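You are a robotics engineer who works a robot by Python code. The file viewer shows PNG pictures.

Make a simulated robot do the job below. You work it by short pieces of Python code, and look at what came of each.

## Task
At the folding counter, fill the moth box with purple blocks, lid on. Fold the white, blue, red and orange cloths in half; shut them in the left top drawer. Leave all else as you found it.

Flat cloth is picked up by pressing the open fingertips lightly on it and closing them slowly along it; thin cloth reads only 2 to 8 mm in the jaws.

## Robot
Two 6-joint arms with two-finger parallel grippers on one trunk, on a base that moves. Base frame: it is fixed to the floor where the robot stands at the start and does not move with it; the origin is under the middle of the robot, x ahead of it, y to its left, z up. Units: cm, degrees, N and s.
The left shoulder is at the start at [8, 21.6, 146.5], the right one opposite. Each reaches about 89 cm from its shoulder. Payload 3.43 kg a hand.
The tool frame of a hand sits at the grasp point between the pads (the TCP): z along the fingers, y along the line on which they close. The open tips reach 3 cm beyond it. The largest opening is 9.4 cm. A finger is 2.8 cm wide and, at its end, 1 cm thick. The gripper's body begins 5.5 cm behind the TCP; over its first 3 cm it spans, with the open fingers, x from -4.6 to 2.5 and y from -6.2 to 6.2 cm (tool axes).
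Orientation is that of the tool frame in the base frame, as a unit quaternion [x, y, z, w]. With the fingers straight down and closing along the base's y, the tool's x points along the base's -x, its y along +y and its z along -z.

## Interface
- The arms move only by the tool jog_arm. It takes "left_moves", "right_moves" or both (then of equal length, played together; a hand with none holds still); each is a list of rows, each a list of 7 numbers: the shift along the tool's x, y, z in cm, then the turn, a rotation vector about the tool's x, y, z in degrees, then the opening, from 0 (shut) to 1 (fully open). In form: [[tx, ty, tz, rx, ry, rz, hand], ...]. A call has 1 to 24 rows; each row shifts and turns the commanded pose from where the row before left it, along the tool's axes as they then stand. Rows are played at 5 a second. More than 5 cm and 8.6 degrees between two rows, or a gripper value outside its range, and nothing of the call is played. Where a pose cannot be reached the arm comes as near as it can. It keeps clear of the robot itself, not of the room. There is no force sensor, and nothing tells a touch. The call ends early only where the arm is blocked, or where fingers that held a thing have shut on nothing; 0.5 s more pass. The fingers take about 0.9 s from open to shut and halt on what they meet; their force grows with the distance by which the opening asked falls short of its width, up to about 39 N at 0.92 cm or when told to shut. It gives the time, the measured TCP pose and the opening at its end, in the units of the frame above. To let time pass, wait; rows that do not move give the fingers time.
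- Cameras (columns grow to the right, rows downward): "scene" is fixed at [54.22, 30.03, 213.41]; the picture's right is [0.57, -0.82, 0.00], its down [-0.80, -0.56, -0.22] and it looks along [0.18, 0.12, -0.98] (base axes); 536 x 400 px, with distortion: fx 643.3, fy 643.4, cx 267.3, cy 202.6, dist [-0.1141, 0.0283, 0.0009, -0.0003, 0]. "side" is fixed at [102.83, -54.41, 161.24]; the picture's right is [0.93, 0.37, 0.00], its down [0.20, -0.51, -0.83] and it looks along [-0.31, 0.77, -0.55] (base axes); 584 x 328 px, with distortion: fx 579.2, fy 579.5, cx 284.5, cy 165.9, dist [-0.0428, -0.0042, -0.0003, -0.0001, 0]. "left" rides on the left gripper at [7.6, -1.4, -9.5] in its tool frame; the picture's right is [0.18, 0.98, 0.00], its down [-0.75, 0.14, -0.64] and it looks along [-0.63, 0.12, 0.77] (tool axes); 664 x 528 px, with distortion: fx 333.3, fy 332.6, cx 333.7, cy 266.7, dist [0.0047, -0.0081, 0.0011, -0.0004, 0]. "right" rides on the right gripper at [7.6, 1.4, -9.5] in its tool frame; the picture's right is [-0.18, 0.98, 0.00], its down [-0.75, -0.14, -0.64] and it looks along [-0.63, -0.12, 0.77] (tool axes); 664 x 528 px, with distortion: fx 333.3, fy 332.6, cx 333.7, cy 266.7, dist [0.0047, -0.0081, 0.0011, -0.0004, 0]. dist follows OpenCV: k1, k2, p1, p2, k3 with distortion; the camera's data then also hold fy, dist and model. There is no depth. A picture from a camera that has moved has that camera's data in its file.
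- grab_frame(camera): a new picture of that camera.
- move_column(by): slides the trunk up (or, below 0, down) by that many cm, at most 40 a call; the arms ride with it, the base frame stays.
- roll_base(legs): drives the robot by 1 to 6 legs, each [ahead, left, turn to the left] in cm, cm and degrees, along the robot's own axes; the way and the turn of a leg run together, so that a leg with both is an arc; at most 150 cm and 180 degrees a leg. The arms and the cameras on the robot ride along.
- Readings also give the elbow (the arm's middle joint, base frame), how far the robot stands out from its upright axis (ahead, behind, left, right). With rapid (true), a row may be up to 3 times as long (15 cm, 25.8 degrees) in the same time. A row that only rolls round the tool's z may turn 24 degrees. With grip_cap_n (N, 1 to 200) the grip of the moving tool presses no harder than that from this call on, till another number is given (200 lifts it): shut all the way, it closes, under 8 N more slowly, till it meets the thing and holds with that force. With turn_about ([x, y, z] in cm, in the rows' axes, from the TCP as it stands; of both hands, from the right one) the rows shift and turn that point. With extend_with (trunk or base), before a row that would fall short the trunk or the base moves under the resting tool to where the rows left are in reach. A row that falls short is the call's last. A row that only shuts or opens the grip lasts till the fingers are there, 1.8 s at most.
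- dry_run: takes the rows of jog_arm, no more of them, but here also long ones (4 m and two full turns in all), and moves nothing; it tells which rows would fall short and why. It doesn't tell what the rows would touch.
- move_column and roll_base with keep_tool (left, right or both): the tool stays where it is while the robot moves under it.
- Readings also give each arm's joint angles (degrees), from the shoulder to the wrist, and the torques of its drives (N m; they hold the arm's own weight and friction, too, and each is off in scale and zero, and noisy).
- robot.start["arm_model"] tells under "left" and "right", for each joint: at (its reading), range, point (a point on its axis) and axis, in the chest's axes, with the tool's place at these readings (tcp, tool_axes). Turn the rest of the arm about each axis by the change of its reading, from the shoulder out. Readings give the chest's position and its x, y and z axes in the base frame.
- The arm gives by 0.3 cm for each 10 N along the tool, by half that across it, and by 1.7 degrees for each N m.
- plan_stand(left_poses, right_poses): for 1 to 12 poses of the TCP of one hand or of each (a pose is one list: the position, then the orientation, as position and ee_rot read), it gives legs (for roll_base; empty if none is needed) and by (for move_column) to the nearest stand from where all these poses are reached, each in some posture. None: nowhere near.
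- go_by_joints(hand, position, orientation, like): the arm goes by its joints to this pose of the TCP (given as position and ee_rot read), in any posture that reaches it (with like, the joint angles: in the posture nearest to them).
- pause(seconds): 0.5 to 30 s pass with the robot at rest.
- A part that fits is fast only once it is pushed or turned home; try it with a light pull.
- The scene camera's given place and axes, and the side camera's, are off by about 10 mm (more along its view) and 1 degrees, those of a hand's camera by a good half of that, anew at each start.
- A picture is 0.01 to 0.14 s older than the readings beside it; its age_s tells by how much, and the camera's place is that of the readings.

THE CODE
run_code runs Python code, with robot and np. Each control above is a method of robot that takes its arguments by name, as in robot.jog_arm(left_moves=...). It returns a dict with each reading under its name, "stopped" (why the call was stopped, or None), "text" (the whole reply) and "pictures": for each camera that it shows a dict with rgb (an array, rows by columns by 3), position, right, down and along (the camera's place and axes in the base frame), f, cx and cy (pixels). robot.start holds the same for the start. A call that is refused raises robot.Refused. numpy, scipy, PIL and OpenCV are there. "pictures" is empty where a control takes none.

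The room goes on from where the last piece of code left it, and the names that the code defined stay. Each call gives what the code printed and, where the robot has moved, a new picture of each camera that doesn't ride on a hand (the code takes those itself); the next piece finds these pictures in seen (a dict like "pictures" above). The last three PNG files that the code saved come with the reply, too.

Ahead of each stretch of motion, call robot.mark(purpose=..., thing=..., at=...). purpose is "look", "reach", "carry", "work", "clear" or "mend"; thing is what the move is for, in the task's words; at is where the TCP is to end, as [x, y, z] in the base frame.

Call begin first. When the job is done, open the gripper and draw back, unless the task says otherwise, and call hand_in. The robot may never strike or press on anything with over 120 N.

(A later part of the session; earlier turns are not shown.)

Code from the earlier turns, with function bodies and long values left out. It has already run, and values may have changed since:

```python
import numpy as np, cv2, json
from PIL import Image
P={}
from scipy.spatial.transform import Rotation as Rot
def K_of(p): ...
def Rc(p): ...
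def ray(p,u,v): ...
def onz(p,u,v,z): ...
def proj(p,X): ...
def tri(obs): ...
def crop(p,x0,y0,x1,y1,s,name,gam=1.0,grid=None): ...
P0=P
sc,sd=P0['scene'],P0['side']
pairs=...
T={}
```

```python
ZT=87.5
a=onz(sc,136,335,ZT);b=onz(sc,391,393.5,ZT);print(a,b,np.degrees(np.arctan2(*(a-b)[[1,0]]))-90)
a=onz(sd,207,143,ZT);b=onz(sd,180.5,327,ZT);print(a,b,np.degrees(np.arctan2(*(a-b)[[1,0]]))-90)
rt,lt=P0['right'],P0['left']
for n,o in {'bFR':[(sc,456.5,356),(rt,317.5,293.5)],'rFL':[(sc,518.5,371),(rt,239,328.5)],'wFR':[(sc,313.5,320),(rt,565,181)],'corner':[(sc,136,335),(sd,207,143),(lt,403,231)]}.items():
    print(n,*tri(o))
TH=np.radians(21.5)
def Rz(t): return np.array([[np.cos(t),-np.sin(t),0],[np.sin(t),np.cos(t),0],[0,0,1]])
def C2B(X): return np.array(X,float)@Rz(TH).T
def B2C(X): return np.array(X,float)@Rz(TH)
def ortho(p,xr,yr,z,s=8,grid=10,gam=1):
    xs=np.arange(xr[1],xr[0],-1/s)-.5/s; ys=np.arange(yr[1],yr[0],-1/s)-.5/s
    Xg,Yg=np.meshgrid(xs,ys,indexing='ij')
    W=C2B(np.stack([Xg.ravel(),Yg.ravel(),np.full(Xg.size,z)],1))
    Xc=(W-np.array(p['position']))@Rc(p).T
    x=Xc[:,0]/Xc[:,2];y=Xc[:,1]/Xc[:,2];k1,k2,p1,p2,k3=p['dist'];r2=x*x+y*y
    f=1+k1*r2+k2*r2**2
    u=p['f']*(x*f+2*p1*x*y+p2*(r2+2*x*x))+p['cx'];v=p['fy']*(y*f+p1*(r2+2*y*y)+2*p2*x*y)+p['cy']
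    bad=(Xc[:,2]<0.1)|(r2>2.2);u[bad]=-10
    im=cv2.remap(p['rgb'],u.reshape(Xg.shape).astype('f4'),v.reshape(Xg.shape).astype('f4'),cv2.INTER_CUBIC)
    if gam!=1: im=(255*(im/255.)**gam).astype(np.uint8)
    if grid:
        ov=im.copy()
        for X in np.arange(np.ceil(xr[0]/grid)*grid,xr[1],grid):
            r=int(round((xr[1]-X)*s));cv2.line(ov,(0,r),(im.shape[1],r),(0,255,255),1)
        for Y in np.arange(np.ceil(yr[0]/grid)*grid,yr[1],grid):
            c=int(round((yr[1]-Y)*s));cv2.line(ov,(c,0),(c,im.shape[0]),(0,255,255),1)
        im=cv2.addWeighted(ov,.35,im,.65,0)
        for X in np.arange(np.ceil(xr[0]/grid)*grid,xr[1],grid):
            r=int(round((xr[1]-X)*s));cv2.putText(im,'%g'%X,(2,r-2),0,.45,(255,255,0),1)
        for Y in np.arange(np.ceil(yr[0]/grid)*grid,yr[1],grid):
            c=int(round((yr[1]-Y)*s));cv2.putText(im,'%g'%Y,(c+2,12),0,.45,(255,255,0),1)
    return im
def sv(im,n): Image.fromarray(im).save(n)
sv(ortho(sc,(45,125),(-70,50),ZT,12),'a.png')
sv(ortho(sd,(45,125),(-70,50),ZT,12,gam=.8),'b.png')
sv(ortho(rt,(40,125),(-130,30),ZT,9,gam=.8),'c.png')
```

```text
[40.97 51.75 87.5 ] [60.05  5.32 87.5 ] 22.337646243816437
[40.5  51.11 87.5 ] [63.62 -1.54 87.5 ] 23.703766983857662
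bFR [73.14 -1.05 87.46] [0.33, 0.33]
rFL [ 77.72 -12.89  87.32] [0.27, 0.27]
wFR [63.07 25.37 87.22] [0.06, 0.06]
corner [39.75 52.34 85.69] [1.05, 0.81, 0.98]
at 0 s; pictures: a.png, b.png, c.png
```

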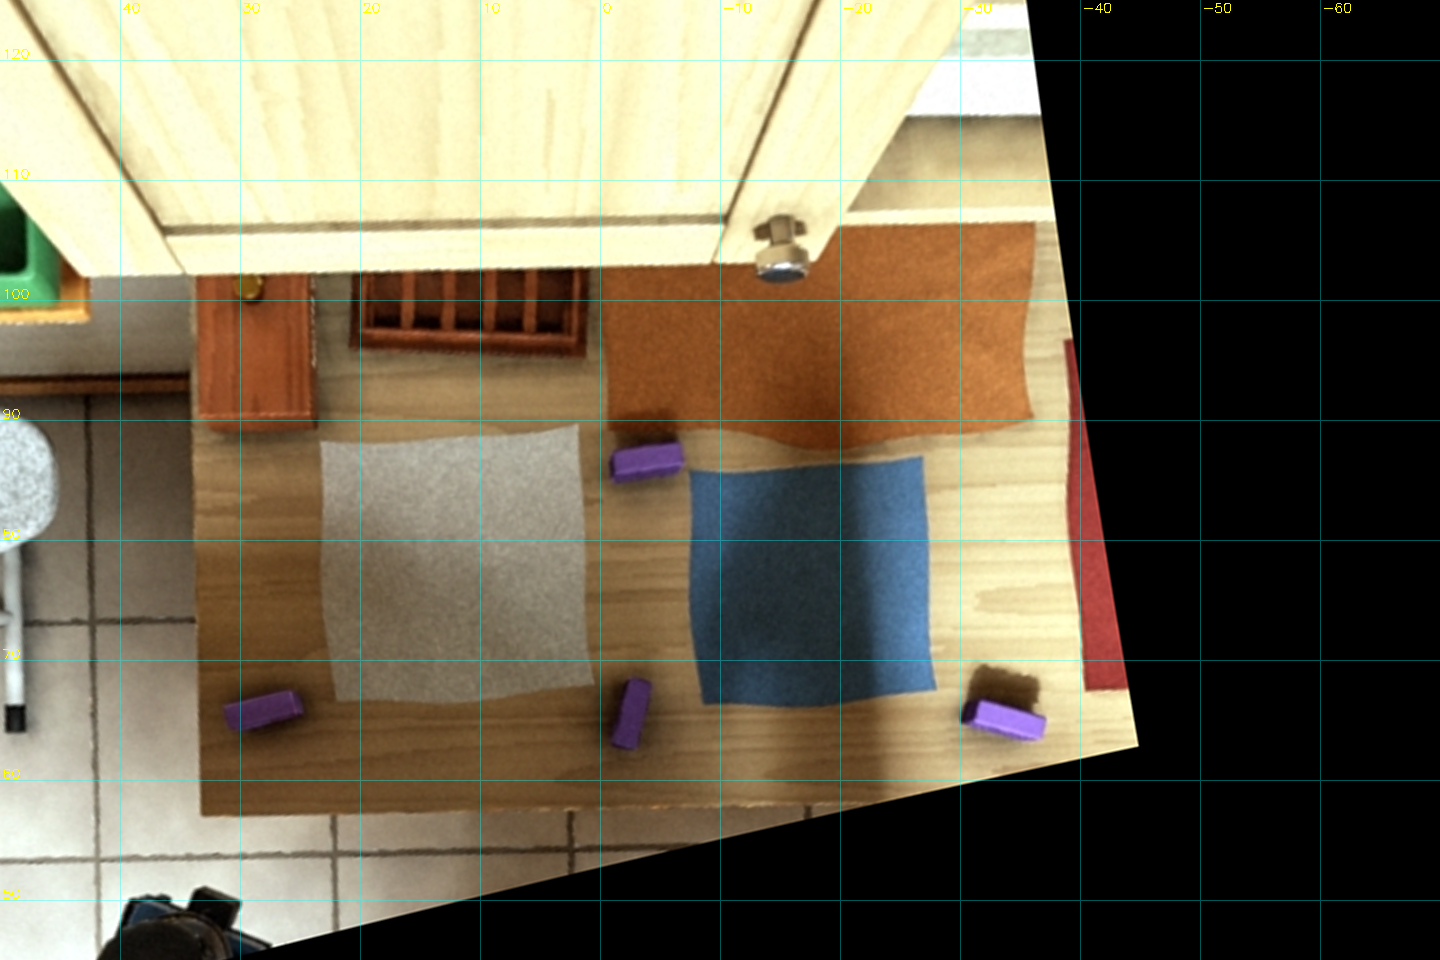

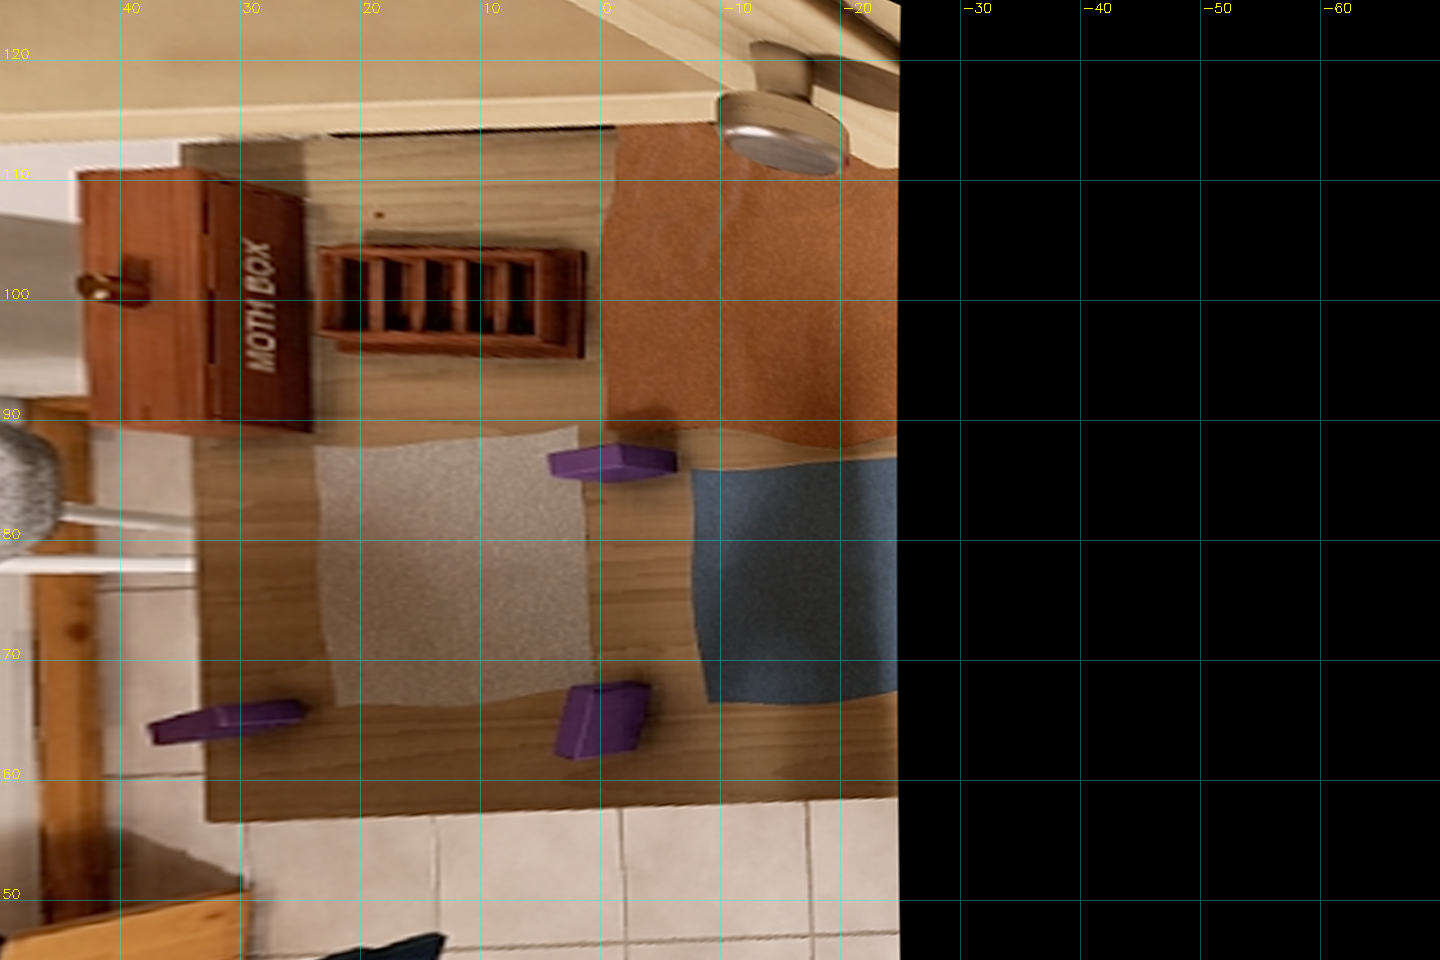

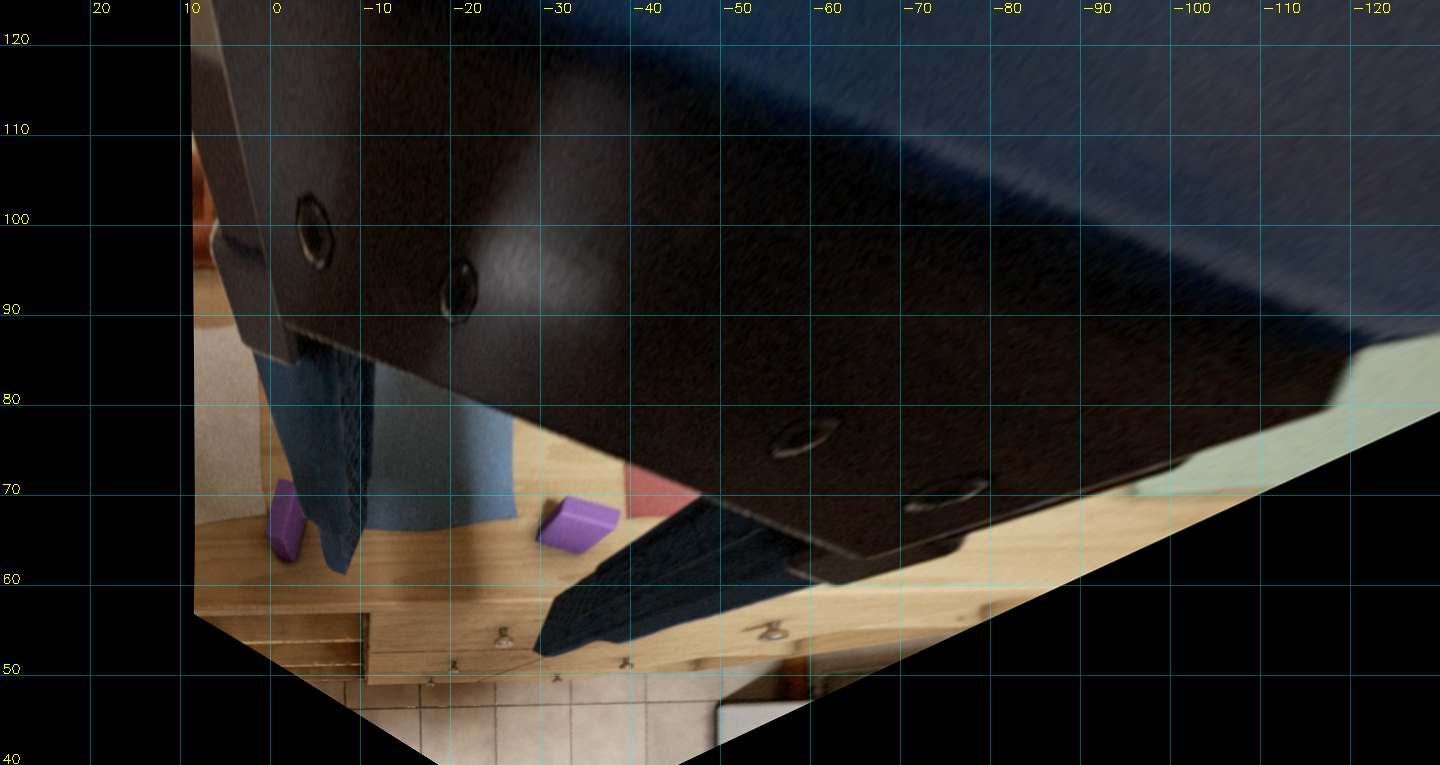

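```python
TH=np.radians(22.6)
def un(x,y): return (663-(x/2-0.25), 527-(y/2-0.25))
k2=tri([(rt,*un(779,768)),(lt,*un(1292,677))]);k3=tri([(rt,*un(752,832)),(lt,*un(1147,767))]);cb=tri([(rt,*un(601,940)),(lt,*un(942,822))])
g1=tri([(rt,*un(566,850)),(lt,*un(1139,645))])
for n,k in (('k2',k2),('k3',k3),('colbottom',cb),('gap1',g1)): print(n,B2C(k[0]),k[1])
def onX(p,u,v,X):
    o,d=ray(p,u,v);o=B2C(o);d=B2C(d);return o+d*(X-o[0])/d[0]
for n,uv in {'k1':(828,655),'k2':(779,768),'k3':(752,832),'k1R':(1174,424),'k2R':(1053,568)}.items():
    print(n,[onX(rt,*un(*uv),X) for X in (55,56,57)])
for n,uv in {'topL':(521,757),'gapL':(566,850),'gapR':(920,634),'botL':(601,940),'botR':(848,760)}.items():
    print(n,[onX(rt,*un(*uv),X) for X in (58,59,60)])
print('cab knob',*[B2C(tri([(sc,426,168),(sd,492,286)])[0])],tri([(sc,426,168),(sd,492,286)])[1])
print('cab corner',B2C(tri([(sc,150,111),(sd,382,48)])[0]),tri([(sc,150,111),(sd,382,48)])[1])
print('shelf corner',B2C(tri([(sc,148,126),(sd,354,52)])[0]),tri([(sc,148,126),(sd,354,52)])[1])
for k,v in T.items(): print(k,B2C(v))
print(B2C(sc['position']),B2C(sd['position']))
AM=robot.start['arm_model']
def fk(h,q,allp=False):
    m=AM[h];R=np.eye(3);t=np.zeros(3);pts=[]
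    for i in range(7):
        p=np.array(m['point'][i]);pts.append(R@p+t)
        ax=np.array(m['axis'][i])
        if not ax.any(): continue
        Ri=Rot.from_rotvec(ax/np.linalg.norm(ax)*np.radians(q[i]-m['at'][i])).as_matrix()
        t=t+R@(p-Ri@p);R=R@Ri
    tp=R@np.array(m['tcp'])+t;tR=R@np.array(m['tool_axes']).T
    return (tp,tR,pts) if allp else (tp,tR)
for h in ('left','right'):
    print(fk(h,[0,0,0,0,0,0,0],True))
crop(sd,200,125,360,260,9,'a.png',0.7,10)
crop(sc,140,215,380,360,6,'b.png',0.7,10)
```

```text
k2 [ 57.44 -34.96  48.19] [0.55, 0.55]
k3 [ 57.85 -35.26  23.  ] [0.64, 0.64]
colbottom [ 59.87 -12.71  10.2 ] [0.89, 0.89]
gap1 [ 59.51 -12.88  59.01] [0.53, 0.53]
k1 [array([ 55.  , -30.41,  80.99]), array([ 56.  , -32.18,  77.68]), array([ 57.  , -33.95,  74.37])]
k2 [array([ 55.  , -29.82,  63.07]), array([ 56.  , -31.53,  58.1 ]), array([ 57.  , -33.24,  53.12])]
k3 [array([ 55.  , -29.39,  45.94]), array([ 56.  , -31.06,  39.37]), array([ 57.  , -32.73,  32.79])]
k1R [array([ 55.  , -65.73,  81.96]), array([ 56.  , -70.79,  78.74]), array([ 57.  , -75.85,  75.52])]
k2R [array([ 55.  , -62.93,  65.23]), array([ 56.  , -67.73,  60.45]), array([ 57.  , -72.53,  55.67])]
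topL [array([ 58.  , -12.35,  84.33]), array([ 59.  , -12.42,  81.99]), array([ 60.  , -12.48,  79.65])]
gapL [array([ 58.  , -12.64,  66.47]), array([ 59.  , -12.73,  62.83]), array([ 60.  , -12.82,  59.19])]
gapR [array([ 58.  , -50.14,  60.7 ]), array([ 59.  , -52.96,  56.64]), array([ 60.  , -55.78,  52.57])]
botL [array([ 58.  , -12.43,  28.05]), array([ 59.  , -12.51,  21.61]), array([ 60.  , -12.58,  15.17])]
botR [array([ 58.  , -50.71,  26.98]), array([ 59.  , -53.57,  20.47]), array([ 60.  , -56.43,  13.95])]
cab knob [107.29 -18.18  87.26] [4.21, 4.21]
cab corner [ 96.86  34.84 110.15] [1.56, 1.56]
shelf corner [ 92.28  34.52 109.84] [0.34, 0.34]
wBL [88.31 21.44 87.95]
wBR [89.55  0.08 87.76]
wFL [66.82 20.46 87.59]
bBL [85.69 -9.18 87.39]
bFL [ 66.2  -10.02  87.1 ]
corner [57.34 32.03 87.29]
oFL [89.14 -2.56 87.81]
boxFL [96.08 18.95 88.26]
boxFR [95.12 -0.57 87.9 ]
knob [99.04 26.13 95.48]
lidtopFL [89.45 30.34 93.42]
lidtopFR [89.45 21.6  93.46]
rimFL [96.96 17.98 89.85]
rimFR [95.92  0.28 89.96]
[ 61.6    6.89 213.41] [ 74.02 -89.75 161.24]
(array([  7.98,  21.56, -88.47]), array([[-1., -0.,  0.],
       [-0.,  1., -0.],
       [-0., -0., -1.]]), [array([ 7.97, 21.55, 10.21]), array([ 7.97, 21.55,  0.02]), array([  7.97,  21.55, -10.85]), array([ 11.68,  21.55, -36.22]), array([  7.97,  21.55, -46.38]), array([  7.98,  21.56, -67.97]), array([  7.99,  21.55, -74.97])])
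(array([  7.98, -21.57, -88.49]), array([[-1., -0.,  0.],
       [-0.,  1.,  0.],
       [-0.,  0., -1.]]), [array([  7.97, -21.58,  10.21]), array([  7.97, -21.58,   0.02]), array([  7.97, -21.58, -10.86]), array([ 11.67, -21.57, -36.23]), array([  7.98, -21.58, -46.39]), array([  7.98, -21.57, -67.99]), array([  7.98, -21.57, -74.99])])
at 0 s; pictures: a.png, b.png
```

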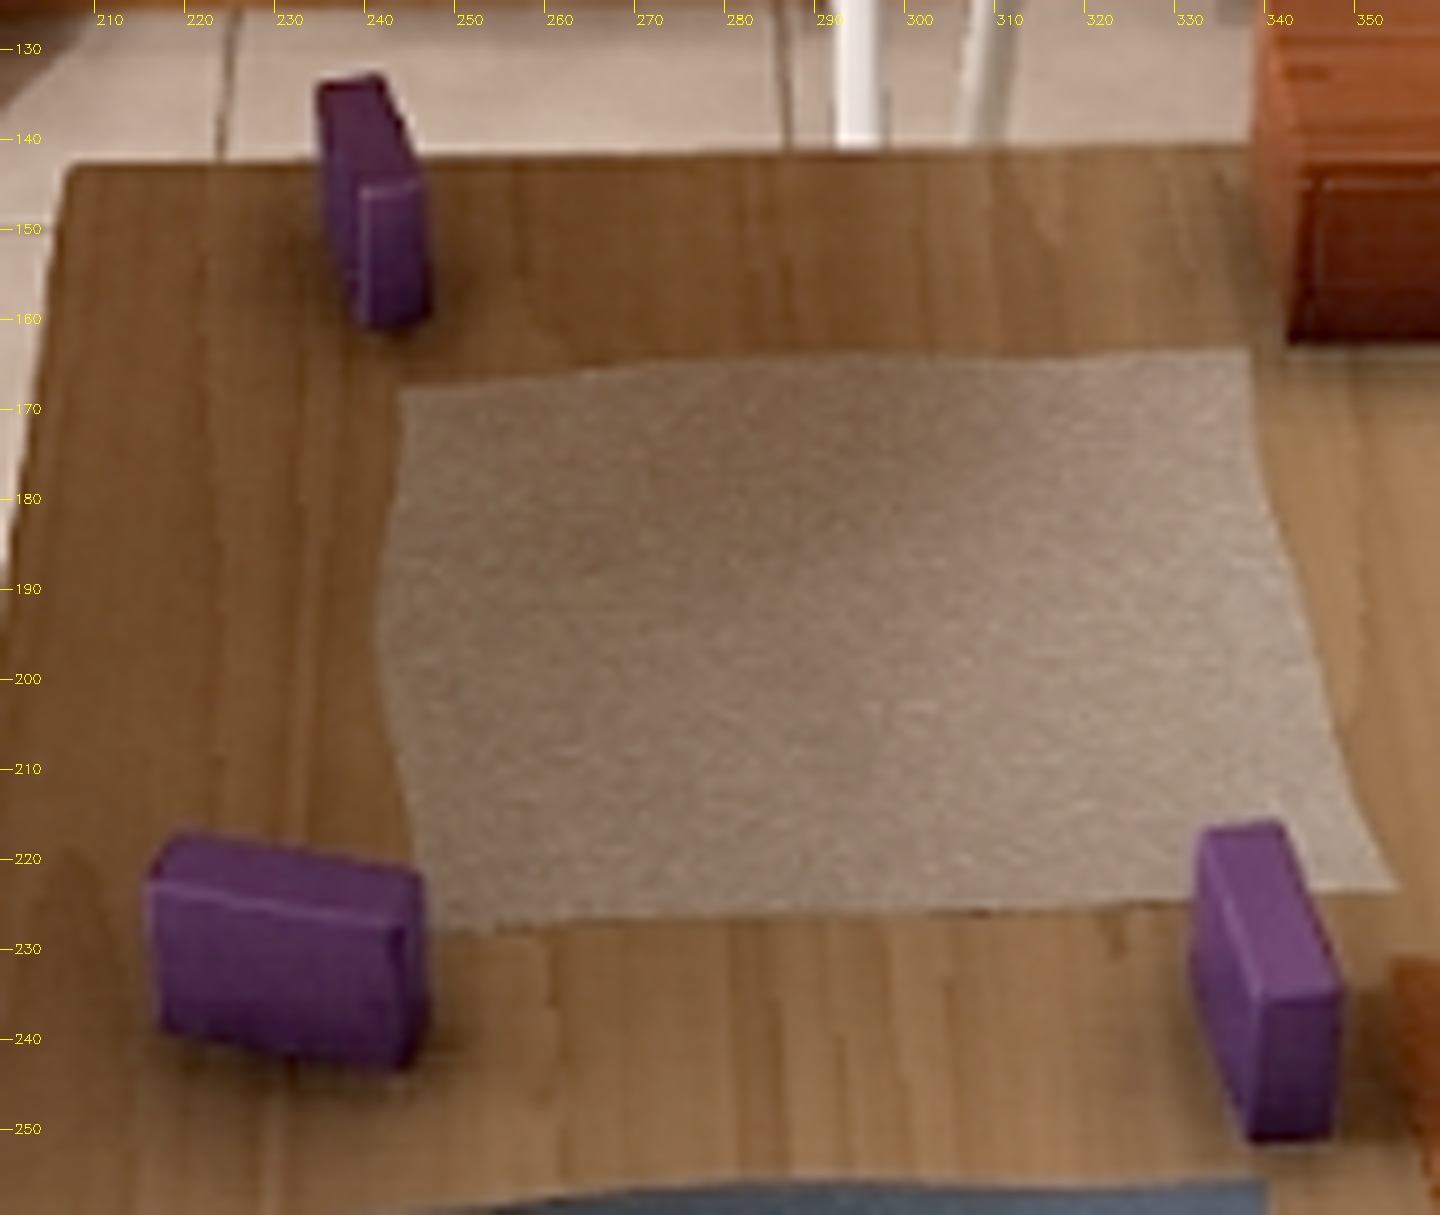

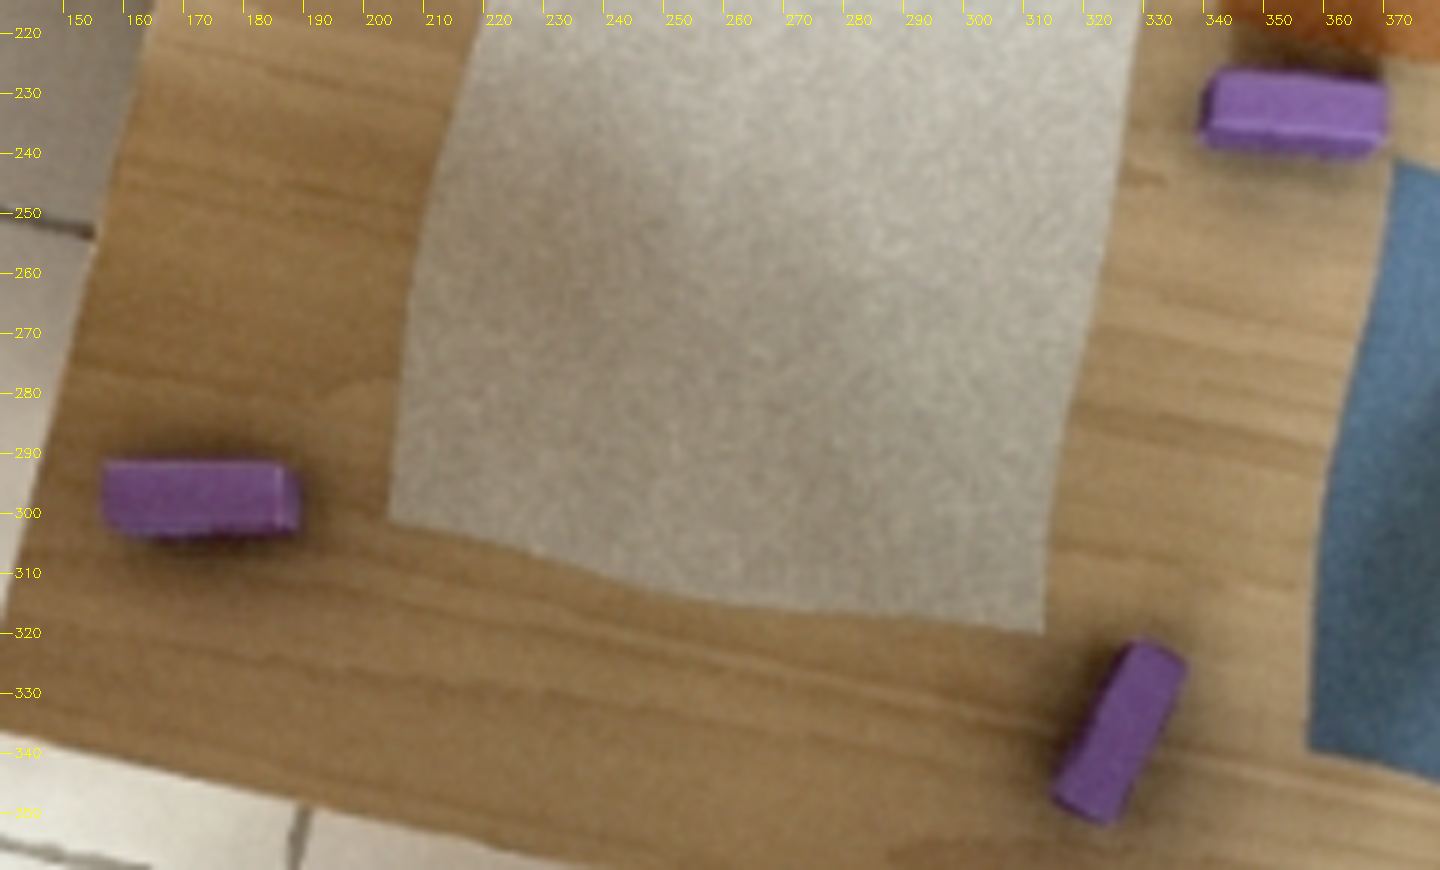

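```python
for n,o in {'doorBR':[(sc,439,171),(sd,382,48)],'knobL':[(sc,426,170),(sd,360,1)]}.items():
    X,e=tri(o);print(n,B2C(X),e)
def lineY(obs):
    A=[];b=[]
    for p,u,v in obs:
        o,d=ray(p,u,v);o=B2C(o);d=B2C(d);n=np.array([d[2],-d[0]]);n/=np.linalg.norm(n);A.append(n);b.append(n@o[[0,2]])
    return np.linalg.lstsq(np.array(A),np.array(b),rcond=None)[0]
print('shelf bottom front',lineY([(sc,490,168),(sd,450,165)]))
print('wall/counter',B2C(onz(sd,436.5,139,87.5)))
def boxpts(c,yaw,L,W,H,z0):
    R=Rz(np.radians(yaw));return np.array([C2B(R@np.array([sx*L/2,sy*W/2,0])+np.array([c[0],c[1],z0+h*H])) for h in (0,1) for sx,sy in ((1,1),(1,-1),(-1,-1),(-1,1))])
for n,o in {'b1':[(sc,171.5,296.3),(sd,240.6,139.3)],'b2':[(sc,326.3,336.5),(sd,231.5,222)],'b3':[(sc,356,231.5),(sd,340.5,225.5)],'b4':[(sc,483.5,376),(rt,*un(793,415))]}.items():
    X,e=tri(o);print(n,B2C(X),e)
for n,cs in {'b1':[(157,291.3),(186,291.5),(186,301.5),(157,301.2)],'b2':[(329,320.5),(337.7,325),(324,352.3),(315,347.5)],'b3':[(342.3,225.8),(371,227),(370.5,237.3),(341.7,235.8)]}.items():
    q=np.array([B2C(onz(sc,*c,91.4)) for c in cs]);print(n,q[:,:2].tolist(),[round(np.linalg.norm(q[i]-q[(i+1)%4]),2) for i in range(4)])
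def Rtool(yaw=0,tilt=0,roll=0):
    # counter axes; yaw about z, tilt: fingers lean to +X (of the yawed frame), roll: lean to +Y
    return Rz(TH+np.radians(yaw))@Rot.from_euler('y',-tilt,degrees=True).as_matrix()@Rot.from_euler('x',roll,degrees=True).as_matrix()@np.diag([-1.,1,-1])
def pose7(Xc,R): return list(map(float,C2B(Xc)))+list(map(float,Rot.from_matrix(R).as_quat()))
for t in (0,20,40):
    r=robot.plan_stand(left_poses=[pose7([100,16,92],Rtool(0,t))],right_poses=[pose7([100,2,92],Rtool(0,t))])
    print(t,r['text'])
r=robot.plan_stand(left_poses=[pose7([113,-5,92],Rtool(0,0))],right_poses=[pose7([113,-35,92],Rtool(0,0))]);print(r['text'])
```

```text
doorBR [ 89.28 -11.09 129.21] [0.12, 0.12]
knobL [ 86.53  -8.09 135.29] [0.38, 0.38]
shelf bottom front [ 90.59 130.78]
wall/counter [113.74  32.63  87.5 ]
b1 [65.99 26.4  91.64] [0.32, 0.32]
b2 [65.32 -3.59 91.24] [0.0, 0.0]
b3 [86.   -5.23 91.46] [0.03, 0.03]
b4 [ 64.32 -33.81  91.35] [0.16, 0.16]
b1 [[66.63498270786808, 29.395414444173998], [67.80860121441215, 24.004784144536995], [65.9805884988095, 23.556671663894065], [64.82582512414275, 28.935771013251145]] [np.float64(5.52), np.float64(1.88), np.float64(5.5), np.float64(1.87)]
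b2 [[68.31839946895577, -3.4777814295906917], [67.84453636894082, -5.2406902532401896], [62.37437981467211, -3.736336500077762], [62.88182174794517, -1.919591999266179]] [np.float64(1.83), np.float64(5.67), np.float64(1.89), np.float64(5.66)]
b3 [[86.56961606680345, -2.4320165555463755], [87.53143964430997, -7.914689393621426], [85.52876102943274, -8.187772264877417], [84.62551799374546, -2.693382902795657]] [np.float64(5.57), np.float64(2.02), np.float64(5.57), np.float64(1.96)]
0 legs: None
by: None
20 legs: [[22.5, 22.5, 0.0], [0.0, 0.0, 15.0]]
by: -30.0
40 legs: [[22.5, 22.5, 0.0], [0.0, 0.0, 15.0]]
by: -40.0
legs: None
by: None
at 0 s; pictures: scene, side
```

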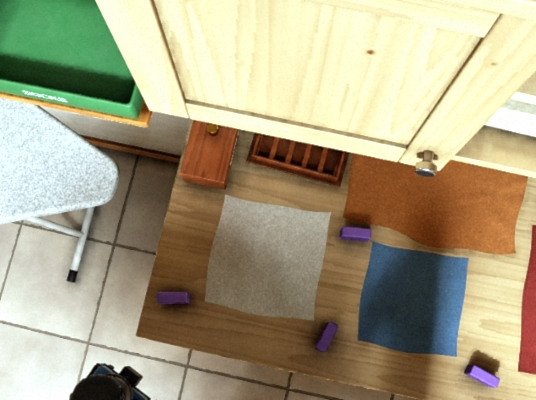

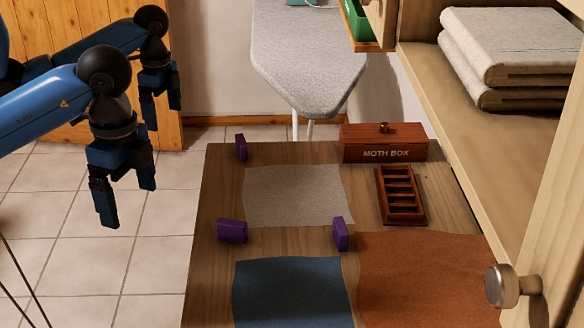

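```python
def stand_of(legs,x=0.12,y=-0.18,h=0.):
    for a,l,t in legs:
        x+=a*np.cos(np.radians(h))-l*np.sin(np.radians(h));y+=a*np.sin(np.radians(h))+l*np.cos(np.radians(h));h+=t
    c=B2C([x,y,0]);return round(c[0],1),round(c[1],1),round(h-np.degrees(TH),1)
import time
t0=time.time()
for X in (100,104,108,112,116,120):
    for Y in (10,-30):
        r=robot.plan_stand(left_poses=[pose7([X,Y,92],Rtool(0,0))])
        print(X,Y,r['legs'],r['by'],stand_of(r['legs']) if r['legs'] is not None else None)
for X in (92,95,98):
    for Y in (10,-10,-30):
        r=robot.plan_stand(left_poses=[pose7([X,Y+21,92],Rtool(0,0))],right_poses=[pose7([X,Y-21,92],Rtool(0,0))])
        print('both',X,Y,r['legs'],r['by'],stand_of(r['legs']) if r['legs'] is not None else None)
print(time.time()-t0, r['text'])
```

```text
100 10 [[22.5, 15.0, 0.0], [0.0, 0.0, -30.0]] -10.0 (np.float64(26.6), np.float64(5.0), np.float64(-52.6))
100 -30 [[37.5, -30.0, 0.0], [0.0, 0.0, -15.0]] -20.0 (np.float64(23.1), np.float64(-42.3), np.float64(-37.6))
104 10 [[22.5, 15.0, 0.0], [0.0, 0.0, -15.0]] -20.0 (np.float64(26.6), np.float64(5.0), np.float64(-37.6))
104 -30 [[30.0, -7.5, 0.0], [0.0, 0.0, -30.0]] -20.0 (np.float64(24.9), np.float64(-18.7), np.float64(-52.6))
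108 10 [[22.5, 15.0, 0.0], [0.0, 0.0, -30.0]] -20.0 (np.float64(26.6), np.float64(5.0), np.float64(-52.6))
108 -30 [[30.0, -7.5, 0.0], [0.0, 0.0, -30.0]] -30.0 (np.float64(24.9), np.float64(-18.7), np.float64(-52.6))
112 10 [[22.5, 22.5, 0.0], [0.0, 0.0, -60.0]] -20.0 (np.float64(29.5), np.float64(11.9), np.float64(-82.6))
112 -30 None None None
116 10 None None None
116 -30 None None None
120 10 None None None
120 -30 None None None
both 92 10 [[22.5, 22.5, 0.0], [0.0, 0.0, 15.0]] -10.0 (np.float64(29.5), np.float64(11.9), np.float64(-7.6))
both 92 -10 None None None
both 92 -30 [[30.0, -7.5, 0.0], [0.0, 0.0, 15.0]] -20.0 (np.float64(24.9), np.float64(-18.7), np.float64(-7.6))
both 95 10 None None None
both 95 -10 None None None
both 95 -30 None None None
both 98 10 None None None
both 98 -10 None None None
both 98 -30 None None None
6.066751718521118 legs: None
by: None
at 0 s; pictures: scene, side
```

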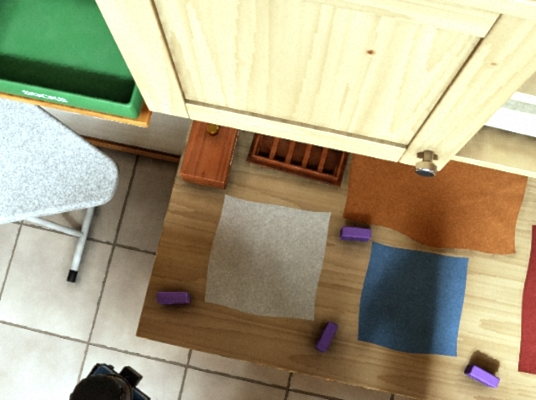

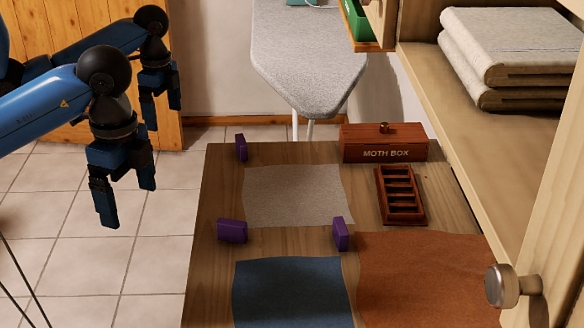

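```python
D0=np.diag([-1.,1,-1])
def Rof(s): return Rz(TH)@Rot.from_euler('YXZ',[-s[3],s[4],s[5]],degrees=True).as_matrix()@D0
def eul(R,near=0):
    e=Rot.from_matrix(Rz(TH).T@R@D0).as_euler('YXZ',degrees=True);e[0]=-e[0];e[2]+=360*round((near-e[2])/360);return e
LAST=dict(robot.start);CMD={}
def meas(h,r=None):
    r=r or LAST
    near=CMD[h][5] if h in CMD else 0
    return np.r_[B2C(r[h+'_position']),eul(Rot.from_quat(r[h+'_ee_rot']).as_matrix(),near),r[h+'_grip_width']]
def sync(hs=('left','right')):
    for h in hs:
        m=meas(h)
        if h in CMD: m[6]=CMD[h][6]
        CMD[h]=m
sync()
def basec(r=None):
    r=r or LAST;c=B2C(r['chest position']);ax=r['chest axes'][0];return np.r_[c,np.degrees(np.arctan2(ax[1],ax[0])-TH)]
def ik(h,s,bc):
    # analytic, elbow down; returns q, elbow, wrist (counter axes) or None
    Rb=Rz(np.radians(bc[3]));R=Rb.T@Rz(TH).T@Rof(s);p=Rb.T@(np.array(s[:3])-bc[:3])
    sh=np.array([7.97,21.56 if h=='left' else -21.57,0]);w=p-20.5*R[:,2];d=w-sh
    r=np.hypot(d[0],d[1]);L=np.hypot(r,d[2]);a=np.hypot(36.23,3.7);b=np.hypot(31.76,3.7)
    if L>a+b: return None
    yaw=np.arctan2(d[1],d[0]);phi=np.arctan2(r,-d[2])
    al=np.arccos((a*a+L*L-b*b)/(2*a*L));be=np.arccos((a*a+b*b-L*L)/(2*a*b))
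    q2=phi-al-np.arctan2(3.7,36.23);q4=np.pi-be+np.arctan2(3.7,36.23)+np.arctan2(3.7,31.76)
    Rf=Rz(yaw)@Rot.from_euler('y',-(q2+q4)).as_matrix()
    M=Rf.T@R@D0
    e=Rot.from_matrix(M).as_euler('ZYZ',degrees=True)
    sg=1 if h=='left' else -1
    q=np.array([sg*np.degrees(yaw),np.degrees(q2),0,np.degrees(q4),sg*e[0],-e[1],sg*e[2]])
    el=sh+a*np.array([np.sin(phi-al)*np.cos(yaw),np.sin(phi-al)*np.sin(yaw),-np.cos(phi-al)])
    return q,Rb@el+bc[:3],Rb@w+bc[:3],L
for h in CMD: print(h,CMD[h],ik(h,CMD[h],basec()))
def dense(W,blend):
    W=[np.array(w,float) for w in W];n=len(W);out=[];idx=[]
    def ln(d):
        d=d.reshape(-1,7);return max(np.linalg.norm(d[:,:3],axis=1).max(),np.linalg.norm(d[:,3:6],axis=1).max()*0.55,np.abs(d[:,6]).max()*0.3,1e-6)
    Ls=[ln(W[i+1]-W[i]) for i in range(n-1)]
    fa=[0]*(n-1);fb=[0]*(n-1)
    for i in range(1,n-1):
        b=blend[i] if hasattr(blend,'__len__') else blend
        fb[i-1]=min(.5,b/Ls[i-1]);fa[i]=min(.5,b/Ls[i])
    for i in range(n-1):
        for t in np.linspace(fa[i],1-fb[i],60,endpoint=False): out.append(W[i]+(W[i+1]-W[i])*t);idx.append(i)
        if i<n-2 and fb[i]>0:
            A=W[i+1]-(W[i+1]-W[i])*fb[i];B=W[i+1]+(W[i+2]-W[i+1])*fa[i+1]
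            for t in np.linspace(0,1,40,endpoint=False): out.append((1-t)**2*A+2*t*(1-t)*W[i+1]+t*t*B);idx.append(i if t<.5 else i+1)
    out.append(W[-1]);idx.append(n-2)
    return np.array(out),np.array(idx),ln
def timed(W,v=20,blend=4,acc=45):
    D,idx,ln=dense(W,blend)
    ds=np.array([ln(D[i+1]-D[i]) for i in range(len(D)-1)])
    vv=np.array([(v[i] if hasattr(v,'__len__') else v) for i in idx],float);vv[0]=vv[-1]=0
    for i in range(1,len(vv)): vv[i]=min(vv[i],np.sqrt(vv[i-1]**2+2*acc*ds[i-1]))
    for i in range(len(vv)-2,-1,-1): vv[i]=min(vv[i],np.sqrt(vv[i+1]**2+2*acc*ds[i]))
    t=np.r_[0,np.cumsum(2*ds/np.maximum(vv[1:]+vv[:-1],1e-3))]
    N=max(1,int(np.ceil(t[-1]/.2)));ts=np.linspace(0,t[-1],N+1)[1:]
    return np.stack([np.interp(ts,t,D[:,k]) for k in range(D.shape[1])],1)
def rows_of(s0,S):
    rows=[];p=C2B(s0[:3]);R=Rof(s0)
    for s in S:
        p1=C2B(s[:3]);R1=Rof(s)
        rows.append([float(x) for x in np.r_[R.T@(p1-p),np.degrees(Rot.from_matrix(R.T@R1).as_rotvec()),np.clip(s[6]/9.4,0,1)]]);p,R=p1,R1
    return rows
def check(h,S,bc=None,verbose=True):
    bc=basec() if bc is None else np.array(bc,float);Q=[];bad=[]
    for i,s in enumerate(S):
        k=ik(h,s,bc)
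        if k is None: bad.append((i,'reach'));continue
        q,el,w,L=k;Q.append(np.r_[q,L,el[2]])
        for j,(lo,hi) in enumerate(AM[h]['range']):
            if j!=2 and not lo+1<=q[j]<=hi-1: bad.append((i,'j%d %.0f'%(j,q[j])))
        if w[0]+5>85 and w[2]+4.5>127.5: bad.append((i,'cabinet',w.round(1).tolist()))
        if el[0]>49 and el[2]<97: bad.append((i,'elbow low'))
    if verbose and Q: Q=np.array(Q);print(h,'n',len(S),'min',Q.min(0).round(),'max',Q.max(0).round(),'BAD' if bad else 'ok',bad[:6])
    return bad
def status(r=None):
    r=r or LAST
    print('t',r['clock'],'stopped',r['stopped'],'base',basec(r))
    for h in ('left','right'): print(' ',h,'meas',meas(h,r),'d',(meas(h,r)-CMD[h])[:6],'q',r[h+'_joint angles'],'tq',r[h+'_joint torques'])
def plan(L=None,R=None,v=20,blend=4,acc=45):
    hs=[h for h,w in (('left',L),('right',R)) if w is not None];ws=[w for w in (L,R) if w is not None]
    W=[np.concatenate([CMD[h] for h in hs])]+[np.concatenate([np.array(w[i],float) for w in ws]) for i in range(len(ws[0]))]
    S=timed(W,v,blend,acc);return {h:S[:,7*i:7*i+7] for i,h in enumerate(hs)}
def play(PL,force=False,quiet=False,**kw):
    global LAST
    for h,S in PL.items():
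        if check(h,S,verbose=False) and not force: check(h,S);raise RuntimeError('check failed')
    n=len(next(iter(PL.values())));k=int(np.ceil(n/24));cuts=[0]+[min(n,24*(i+1)) for i in range(k)]
    for a,b in zip(cuts[:-1],cuts[1:]):
        r=robot.jog_arm(**{h+'_moves':rows_of(CMD[h],S[a:b]) for h,S in PL.items()},**kw);LAST=r
        for h,S in PL.items(): CMD[h]=S[b-1].copy()
        if r['stopped']: print('STOPPED',r['stopped']);status();print(r['text']);raise RuntimeError('stopped')
    if not quiet: status()
    return r
def go(L=None,R=None,v=20,blend=4,acc=45,**kw): return play(plan(L,R,v,blend,acc),**kw)
def mark(p,t,s): robot.mark(purpose=p,thing=t,at=[round(float(x),1) for x in C2B(s[:3])])
SHOTS={}
def shot(cam,name):
    r=robot.grab_frame(camera=cam);p=r['pictures'][cam];p['cam']=cam
    if cam in CMD: p['tcp']=np.array(r.get(cam+'_position',LAST[cam+'_position']));p['quat']=np.array(r.get(cam+'_ee_rot',LAST[cam+'_ee_rot']))
    SHOTS[name]=p;return p
for c in P0: P0[c]['cam']=c;SHOTS[c+'0']=P0[c]
for c in ('left','right'): P0[c]['tcp']=np.array(robot.start[c+'_position']);P0[c]['quat']=np.array(robot.start[c+'_ee_rot'])
for bc in ([26,0,146.5,-22.6],[26,0,140,-22.6],[26,0,136,-22.6],[26,-5,140,-30],[24,-5,138,-22.6]):
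    print(bc)
    for n,s in {'b1':[66,26.4,93,0,0,12,9],'b1up':[66,26.4,99,0,0,12,9],'b2':[65.3,-3.6,93,0,0,-105,9],'b2up':[65.3,-3.6,99,0,0,-105,9],'b4':[64.3,-33.8,93,0,0,-15,9],'slot':[100,2,93.5,0,0,-90,9],'lid':[99,26,96,0,0,0,9]}.items():
        k=ik('left',s,np.array(bc,float));print('  ',n,None if k is None else (k[0].round(),round(k[3],1),k[1].round()))
```

```text
left [ 48.19  29.45  97.6   -0.04  -0.11 -22.6    9.4 ] (array([  43.84,    0.31,    0.  ,  110.51,    0.09, -110.9 ,  -43.81]), array([ 19.31,  18.26, 110.27]), array([ 48.2 ,  29.49, 118.1 ]), np.float64(44.97991625356069))
right [ 50.79 -15.66 106.97  -0.     0.   -22.6    9.4 ] (array([ -30.65,   31.07,    0.  ,   84.01,    0.  , -115.08,   30.65]), array([ 20.76, -19.91, 117.36]), array([ 50.79, -15.66, 127.47]), np.float64(55.55520047664304))
[26, 0, 146.5, -22.6]
   b1 (array([  44.,  -15.,    0.,  117.,   -0., -102.,   -9.]), np.float64(42.1), array([ 36.,  15., 111.]))
   b1up (array([  44.,  -13.,    0.,  126.,   -0., -113.,   -9.]), np.float64(37.6), array([ 37.,  15., 110.]))
   b2 (array([ -18.,   -7.,    0.,  109.,    0., -103.,  -64.]), np.float64(45.5), array([ 41.,  17., 110.]))
   b2up (array([ -18.,   -5.,    0.,  118.,    0., -114.,  -64.]), np.float64(41.3), array([ 42.,  16., 110.]))
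   b4 (array([-43.,  35.,   0.,  51.,   0., -87.,  51.]), np.float64(64.6), array([ 51.,  -5., 119.]))
   slot None
   lid (array([ 32.,  41.,   0.,  47.,   0., -88.,  -9.]), np.float64(65.4), array([ 68.,  21., 122.]))
[26, 0, 140, -22.6]
   b1 (array([  44.,  -13.,    0.,  127.,   -0., -114.,   -9.]), np.float64(37.2), array([ 38.,  15., 104.]))
   b1up (array([  44.,   -8.,    0.,  135.,   -0., -126.,   -9.]), np.float64(33.2), array([ 40.,  16., 104.]))
   b2 (array([ -18.,   -4.,    0.,  119.,   -0., -115.,  -64.]), np.float64(41.0), array([ 42.,  16., 104.]))
   b2up (array([ -18.,   -0.,    0.,  127.,    0., -126.,  -64.]), np.float64(37.4), array([ 44.,  15., 104.]))
   b4 (array([-43.,  34.,   0.,  65.,  -0., -99.,  51.]), np.float64(61.5), array([ 51.,  -5., 112.]))
   slot (array([  8.,  45.,   0.,  45.,   0., -91., -76.]), np.float64(65.6), array([ 69.,  10., 117.]))
   lid (array([  32.,   40.,    0.,   60.,    0., -100.,   -9.]), np.float64(62.7), array([ 67.,  21., 115.]))
[26, 0, 136, -22.6]
   b1 (array([  44.,  -10.,    0.,  132.,   -0., -122.,   -9.]), np.float64(34.5), array([ 39.,  16., 100.]))
   b1up (array([  44.,   -4.,    0.,  139.,    0., -135.,   -9.]), np.float64(30.9), array([ 43.,  17., 100.]))
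   b2 (array([ -18.,   -2.,    0.,  124.,    0., -122.,  -64.]), np.float64(38.5), array([ 43.,  15., 100.]))
   b2up (array([ -18.,    3.,    0.,  131.,    0., -134.,  -64.]), np.float64(35.4), array([ 46.,  13., 100.]))
   b4 (array([ -43.,   35.,    0.,   70.,    0., -106.,   51.]), np.float64(59.9), array([ 51.,  -5., 109.]))
   slot (array([  8.,  45.,   0.,  53.,   0., -98., -76.]), np.float64(64.1), array([ 69.,  10., 113.]))
   lid (array([  32.,   41.,    0.,   65.,    0., -106.,   -9.]), np.float64(61.3), array([ 68.,  21., 111.]))
[26, -5, 140, -30]
   b1 (array([  67.,  -10.,    0.,  124.,   -0., -115.,  -25.]), np.float64(38.5), array([ 42.,   8., 104.]))
   b1up (array([  67.,   -6.,    0.,  132.,   -0., -127.,  -25.]), np.float64(34.6), array([ 44.,  10., 104.]))
   b2 (array([  -2.,  -14.,    0.,  128.,    0., -114.,  -73.]), np.float64(36.7), array([ 39.,  12., 104.]))
   b2up (array([  -2.,  -10.,    0.,  136.,    0., -126.,  -73.]), np.float64(32.6), array([ 42.,  11., 104.]))
   b4 (array([ -35.,   21.,    0.,   86.,    0., -107.,   50.]), np.float64(54.9), array([ 51.,  -5., 108.]))
   slot (array([ 22.,  37.,   0.,  60.,   0., -98., -82.]), np.float64(62.5), array([ 68.,   6., 113.]))
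   lid (array([  46.,   39.,    0.,   61.,    0., -101.,  -16.]), np.float64(62.3), array([ 68.,  17., 114.]))
[24, -5, 138, -22.6]
   b1 (array([  52.,   -5.,    0.,  124.,    0., -119.,  -17.]), np.float64(38.8), array([ 40.,  12., 102.]))
   b1up (array([  52.,   -0.,    0.,  131.,   -0., -130.,  -17.]), np.float64(35.3), array([ 43.,  14., 102.]))
   b2 (array([  -8.,   -5.,    0.,  124.,    0., -119.,  -74.]), np.float64(38.7), array([ 40.,  12., 102.]))
   b2up (array([  -8.,   -1.,    0.,  131.,    0., -130.,  -74.]), np.float64(35.2), array([ 43.,  10., 102.]))
   b4 (array([ -39.,   28.,    0.,   79.,    0., -107.,   47.]), np.float64(57.4), array([ 49.,  -6., 108.]))
   slot (array([ 13.,  48.,   0.,  45.,   0., -92., -81.]), np.float64(65.7), array([ 69.,   7., 116.]))
   lid (array([ 36.,  47.,   0.,  50.,  -0., -97., -13.]), np.float64(64.7), array([ 68.,  19., 116.]))
at 0 s; pictures: none, as the robot has not moved
```

```python
def drive(X,Y,hd,**kw):
    global LAST
    b=basec();th=np.radians((hd-b[3]+180)%360-180)
    d=Rz(np.radians(b[3])+th/2).T@np.array([X-b[0],Y-b[1],0])/np.sinc(th/2/np.pi)
    r=robot.roll_base(legs=[[float(d[0]),float(d[1]),float(np.degrees(th))]],**kw);LAST=r;sync();status();print(r['stands out'],r['robot x, y, heading']);return r
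mark('reach','purple blocks',[80.8,20.9,97.6])
r=drive(26.6,5,-37.6)
def view(p,n,s=2,gam=.75): crop(p['rgb'][::-1,::-1].copy(),0,0,664,528,s,n,gam)
view(shot('left','L1'),'a.png');view(shot('right','R1'),'b.png')
```

```text
t 2.6 stopped None base [ 26.24   4.84 146.49 -37.63]
  left meas [ 80.48  20.81  97.71   0.1   -0.06 -37.66   9.4 ] d [0. 0. 0. 0. 0. 0.] q [43.9, 0.3, 0.0, 110.6, 0.1, -110.9, -43.8] tq [0.66, 11.07, 0.1, 9.0, -0.05, 0.16, 0.05]
  right meas [ 71.31 -23.47 107.04   0.16   0.04 -37.66   9.4 ] d [0. 0. 0. 0. 0. 0.] q [-30.7, 31.1, 0.0, 84.0, 0.0, -115.1, 30.6] tq [-0.27, 23.97, -0.02, 9.23, -0.02, 0.08, 0.11]
[58.0, 35.0, 52.0, 37.0] [22.69, 14.71, -14.9]
at 3 s; pictures: scene, side, a.png, b.png
```

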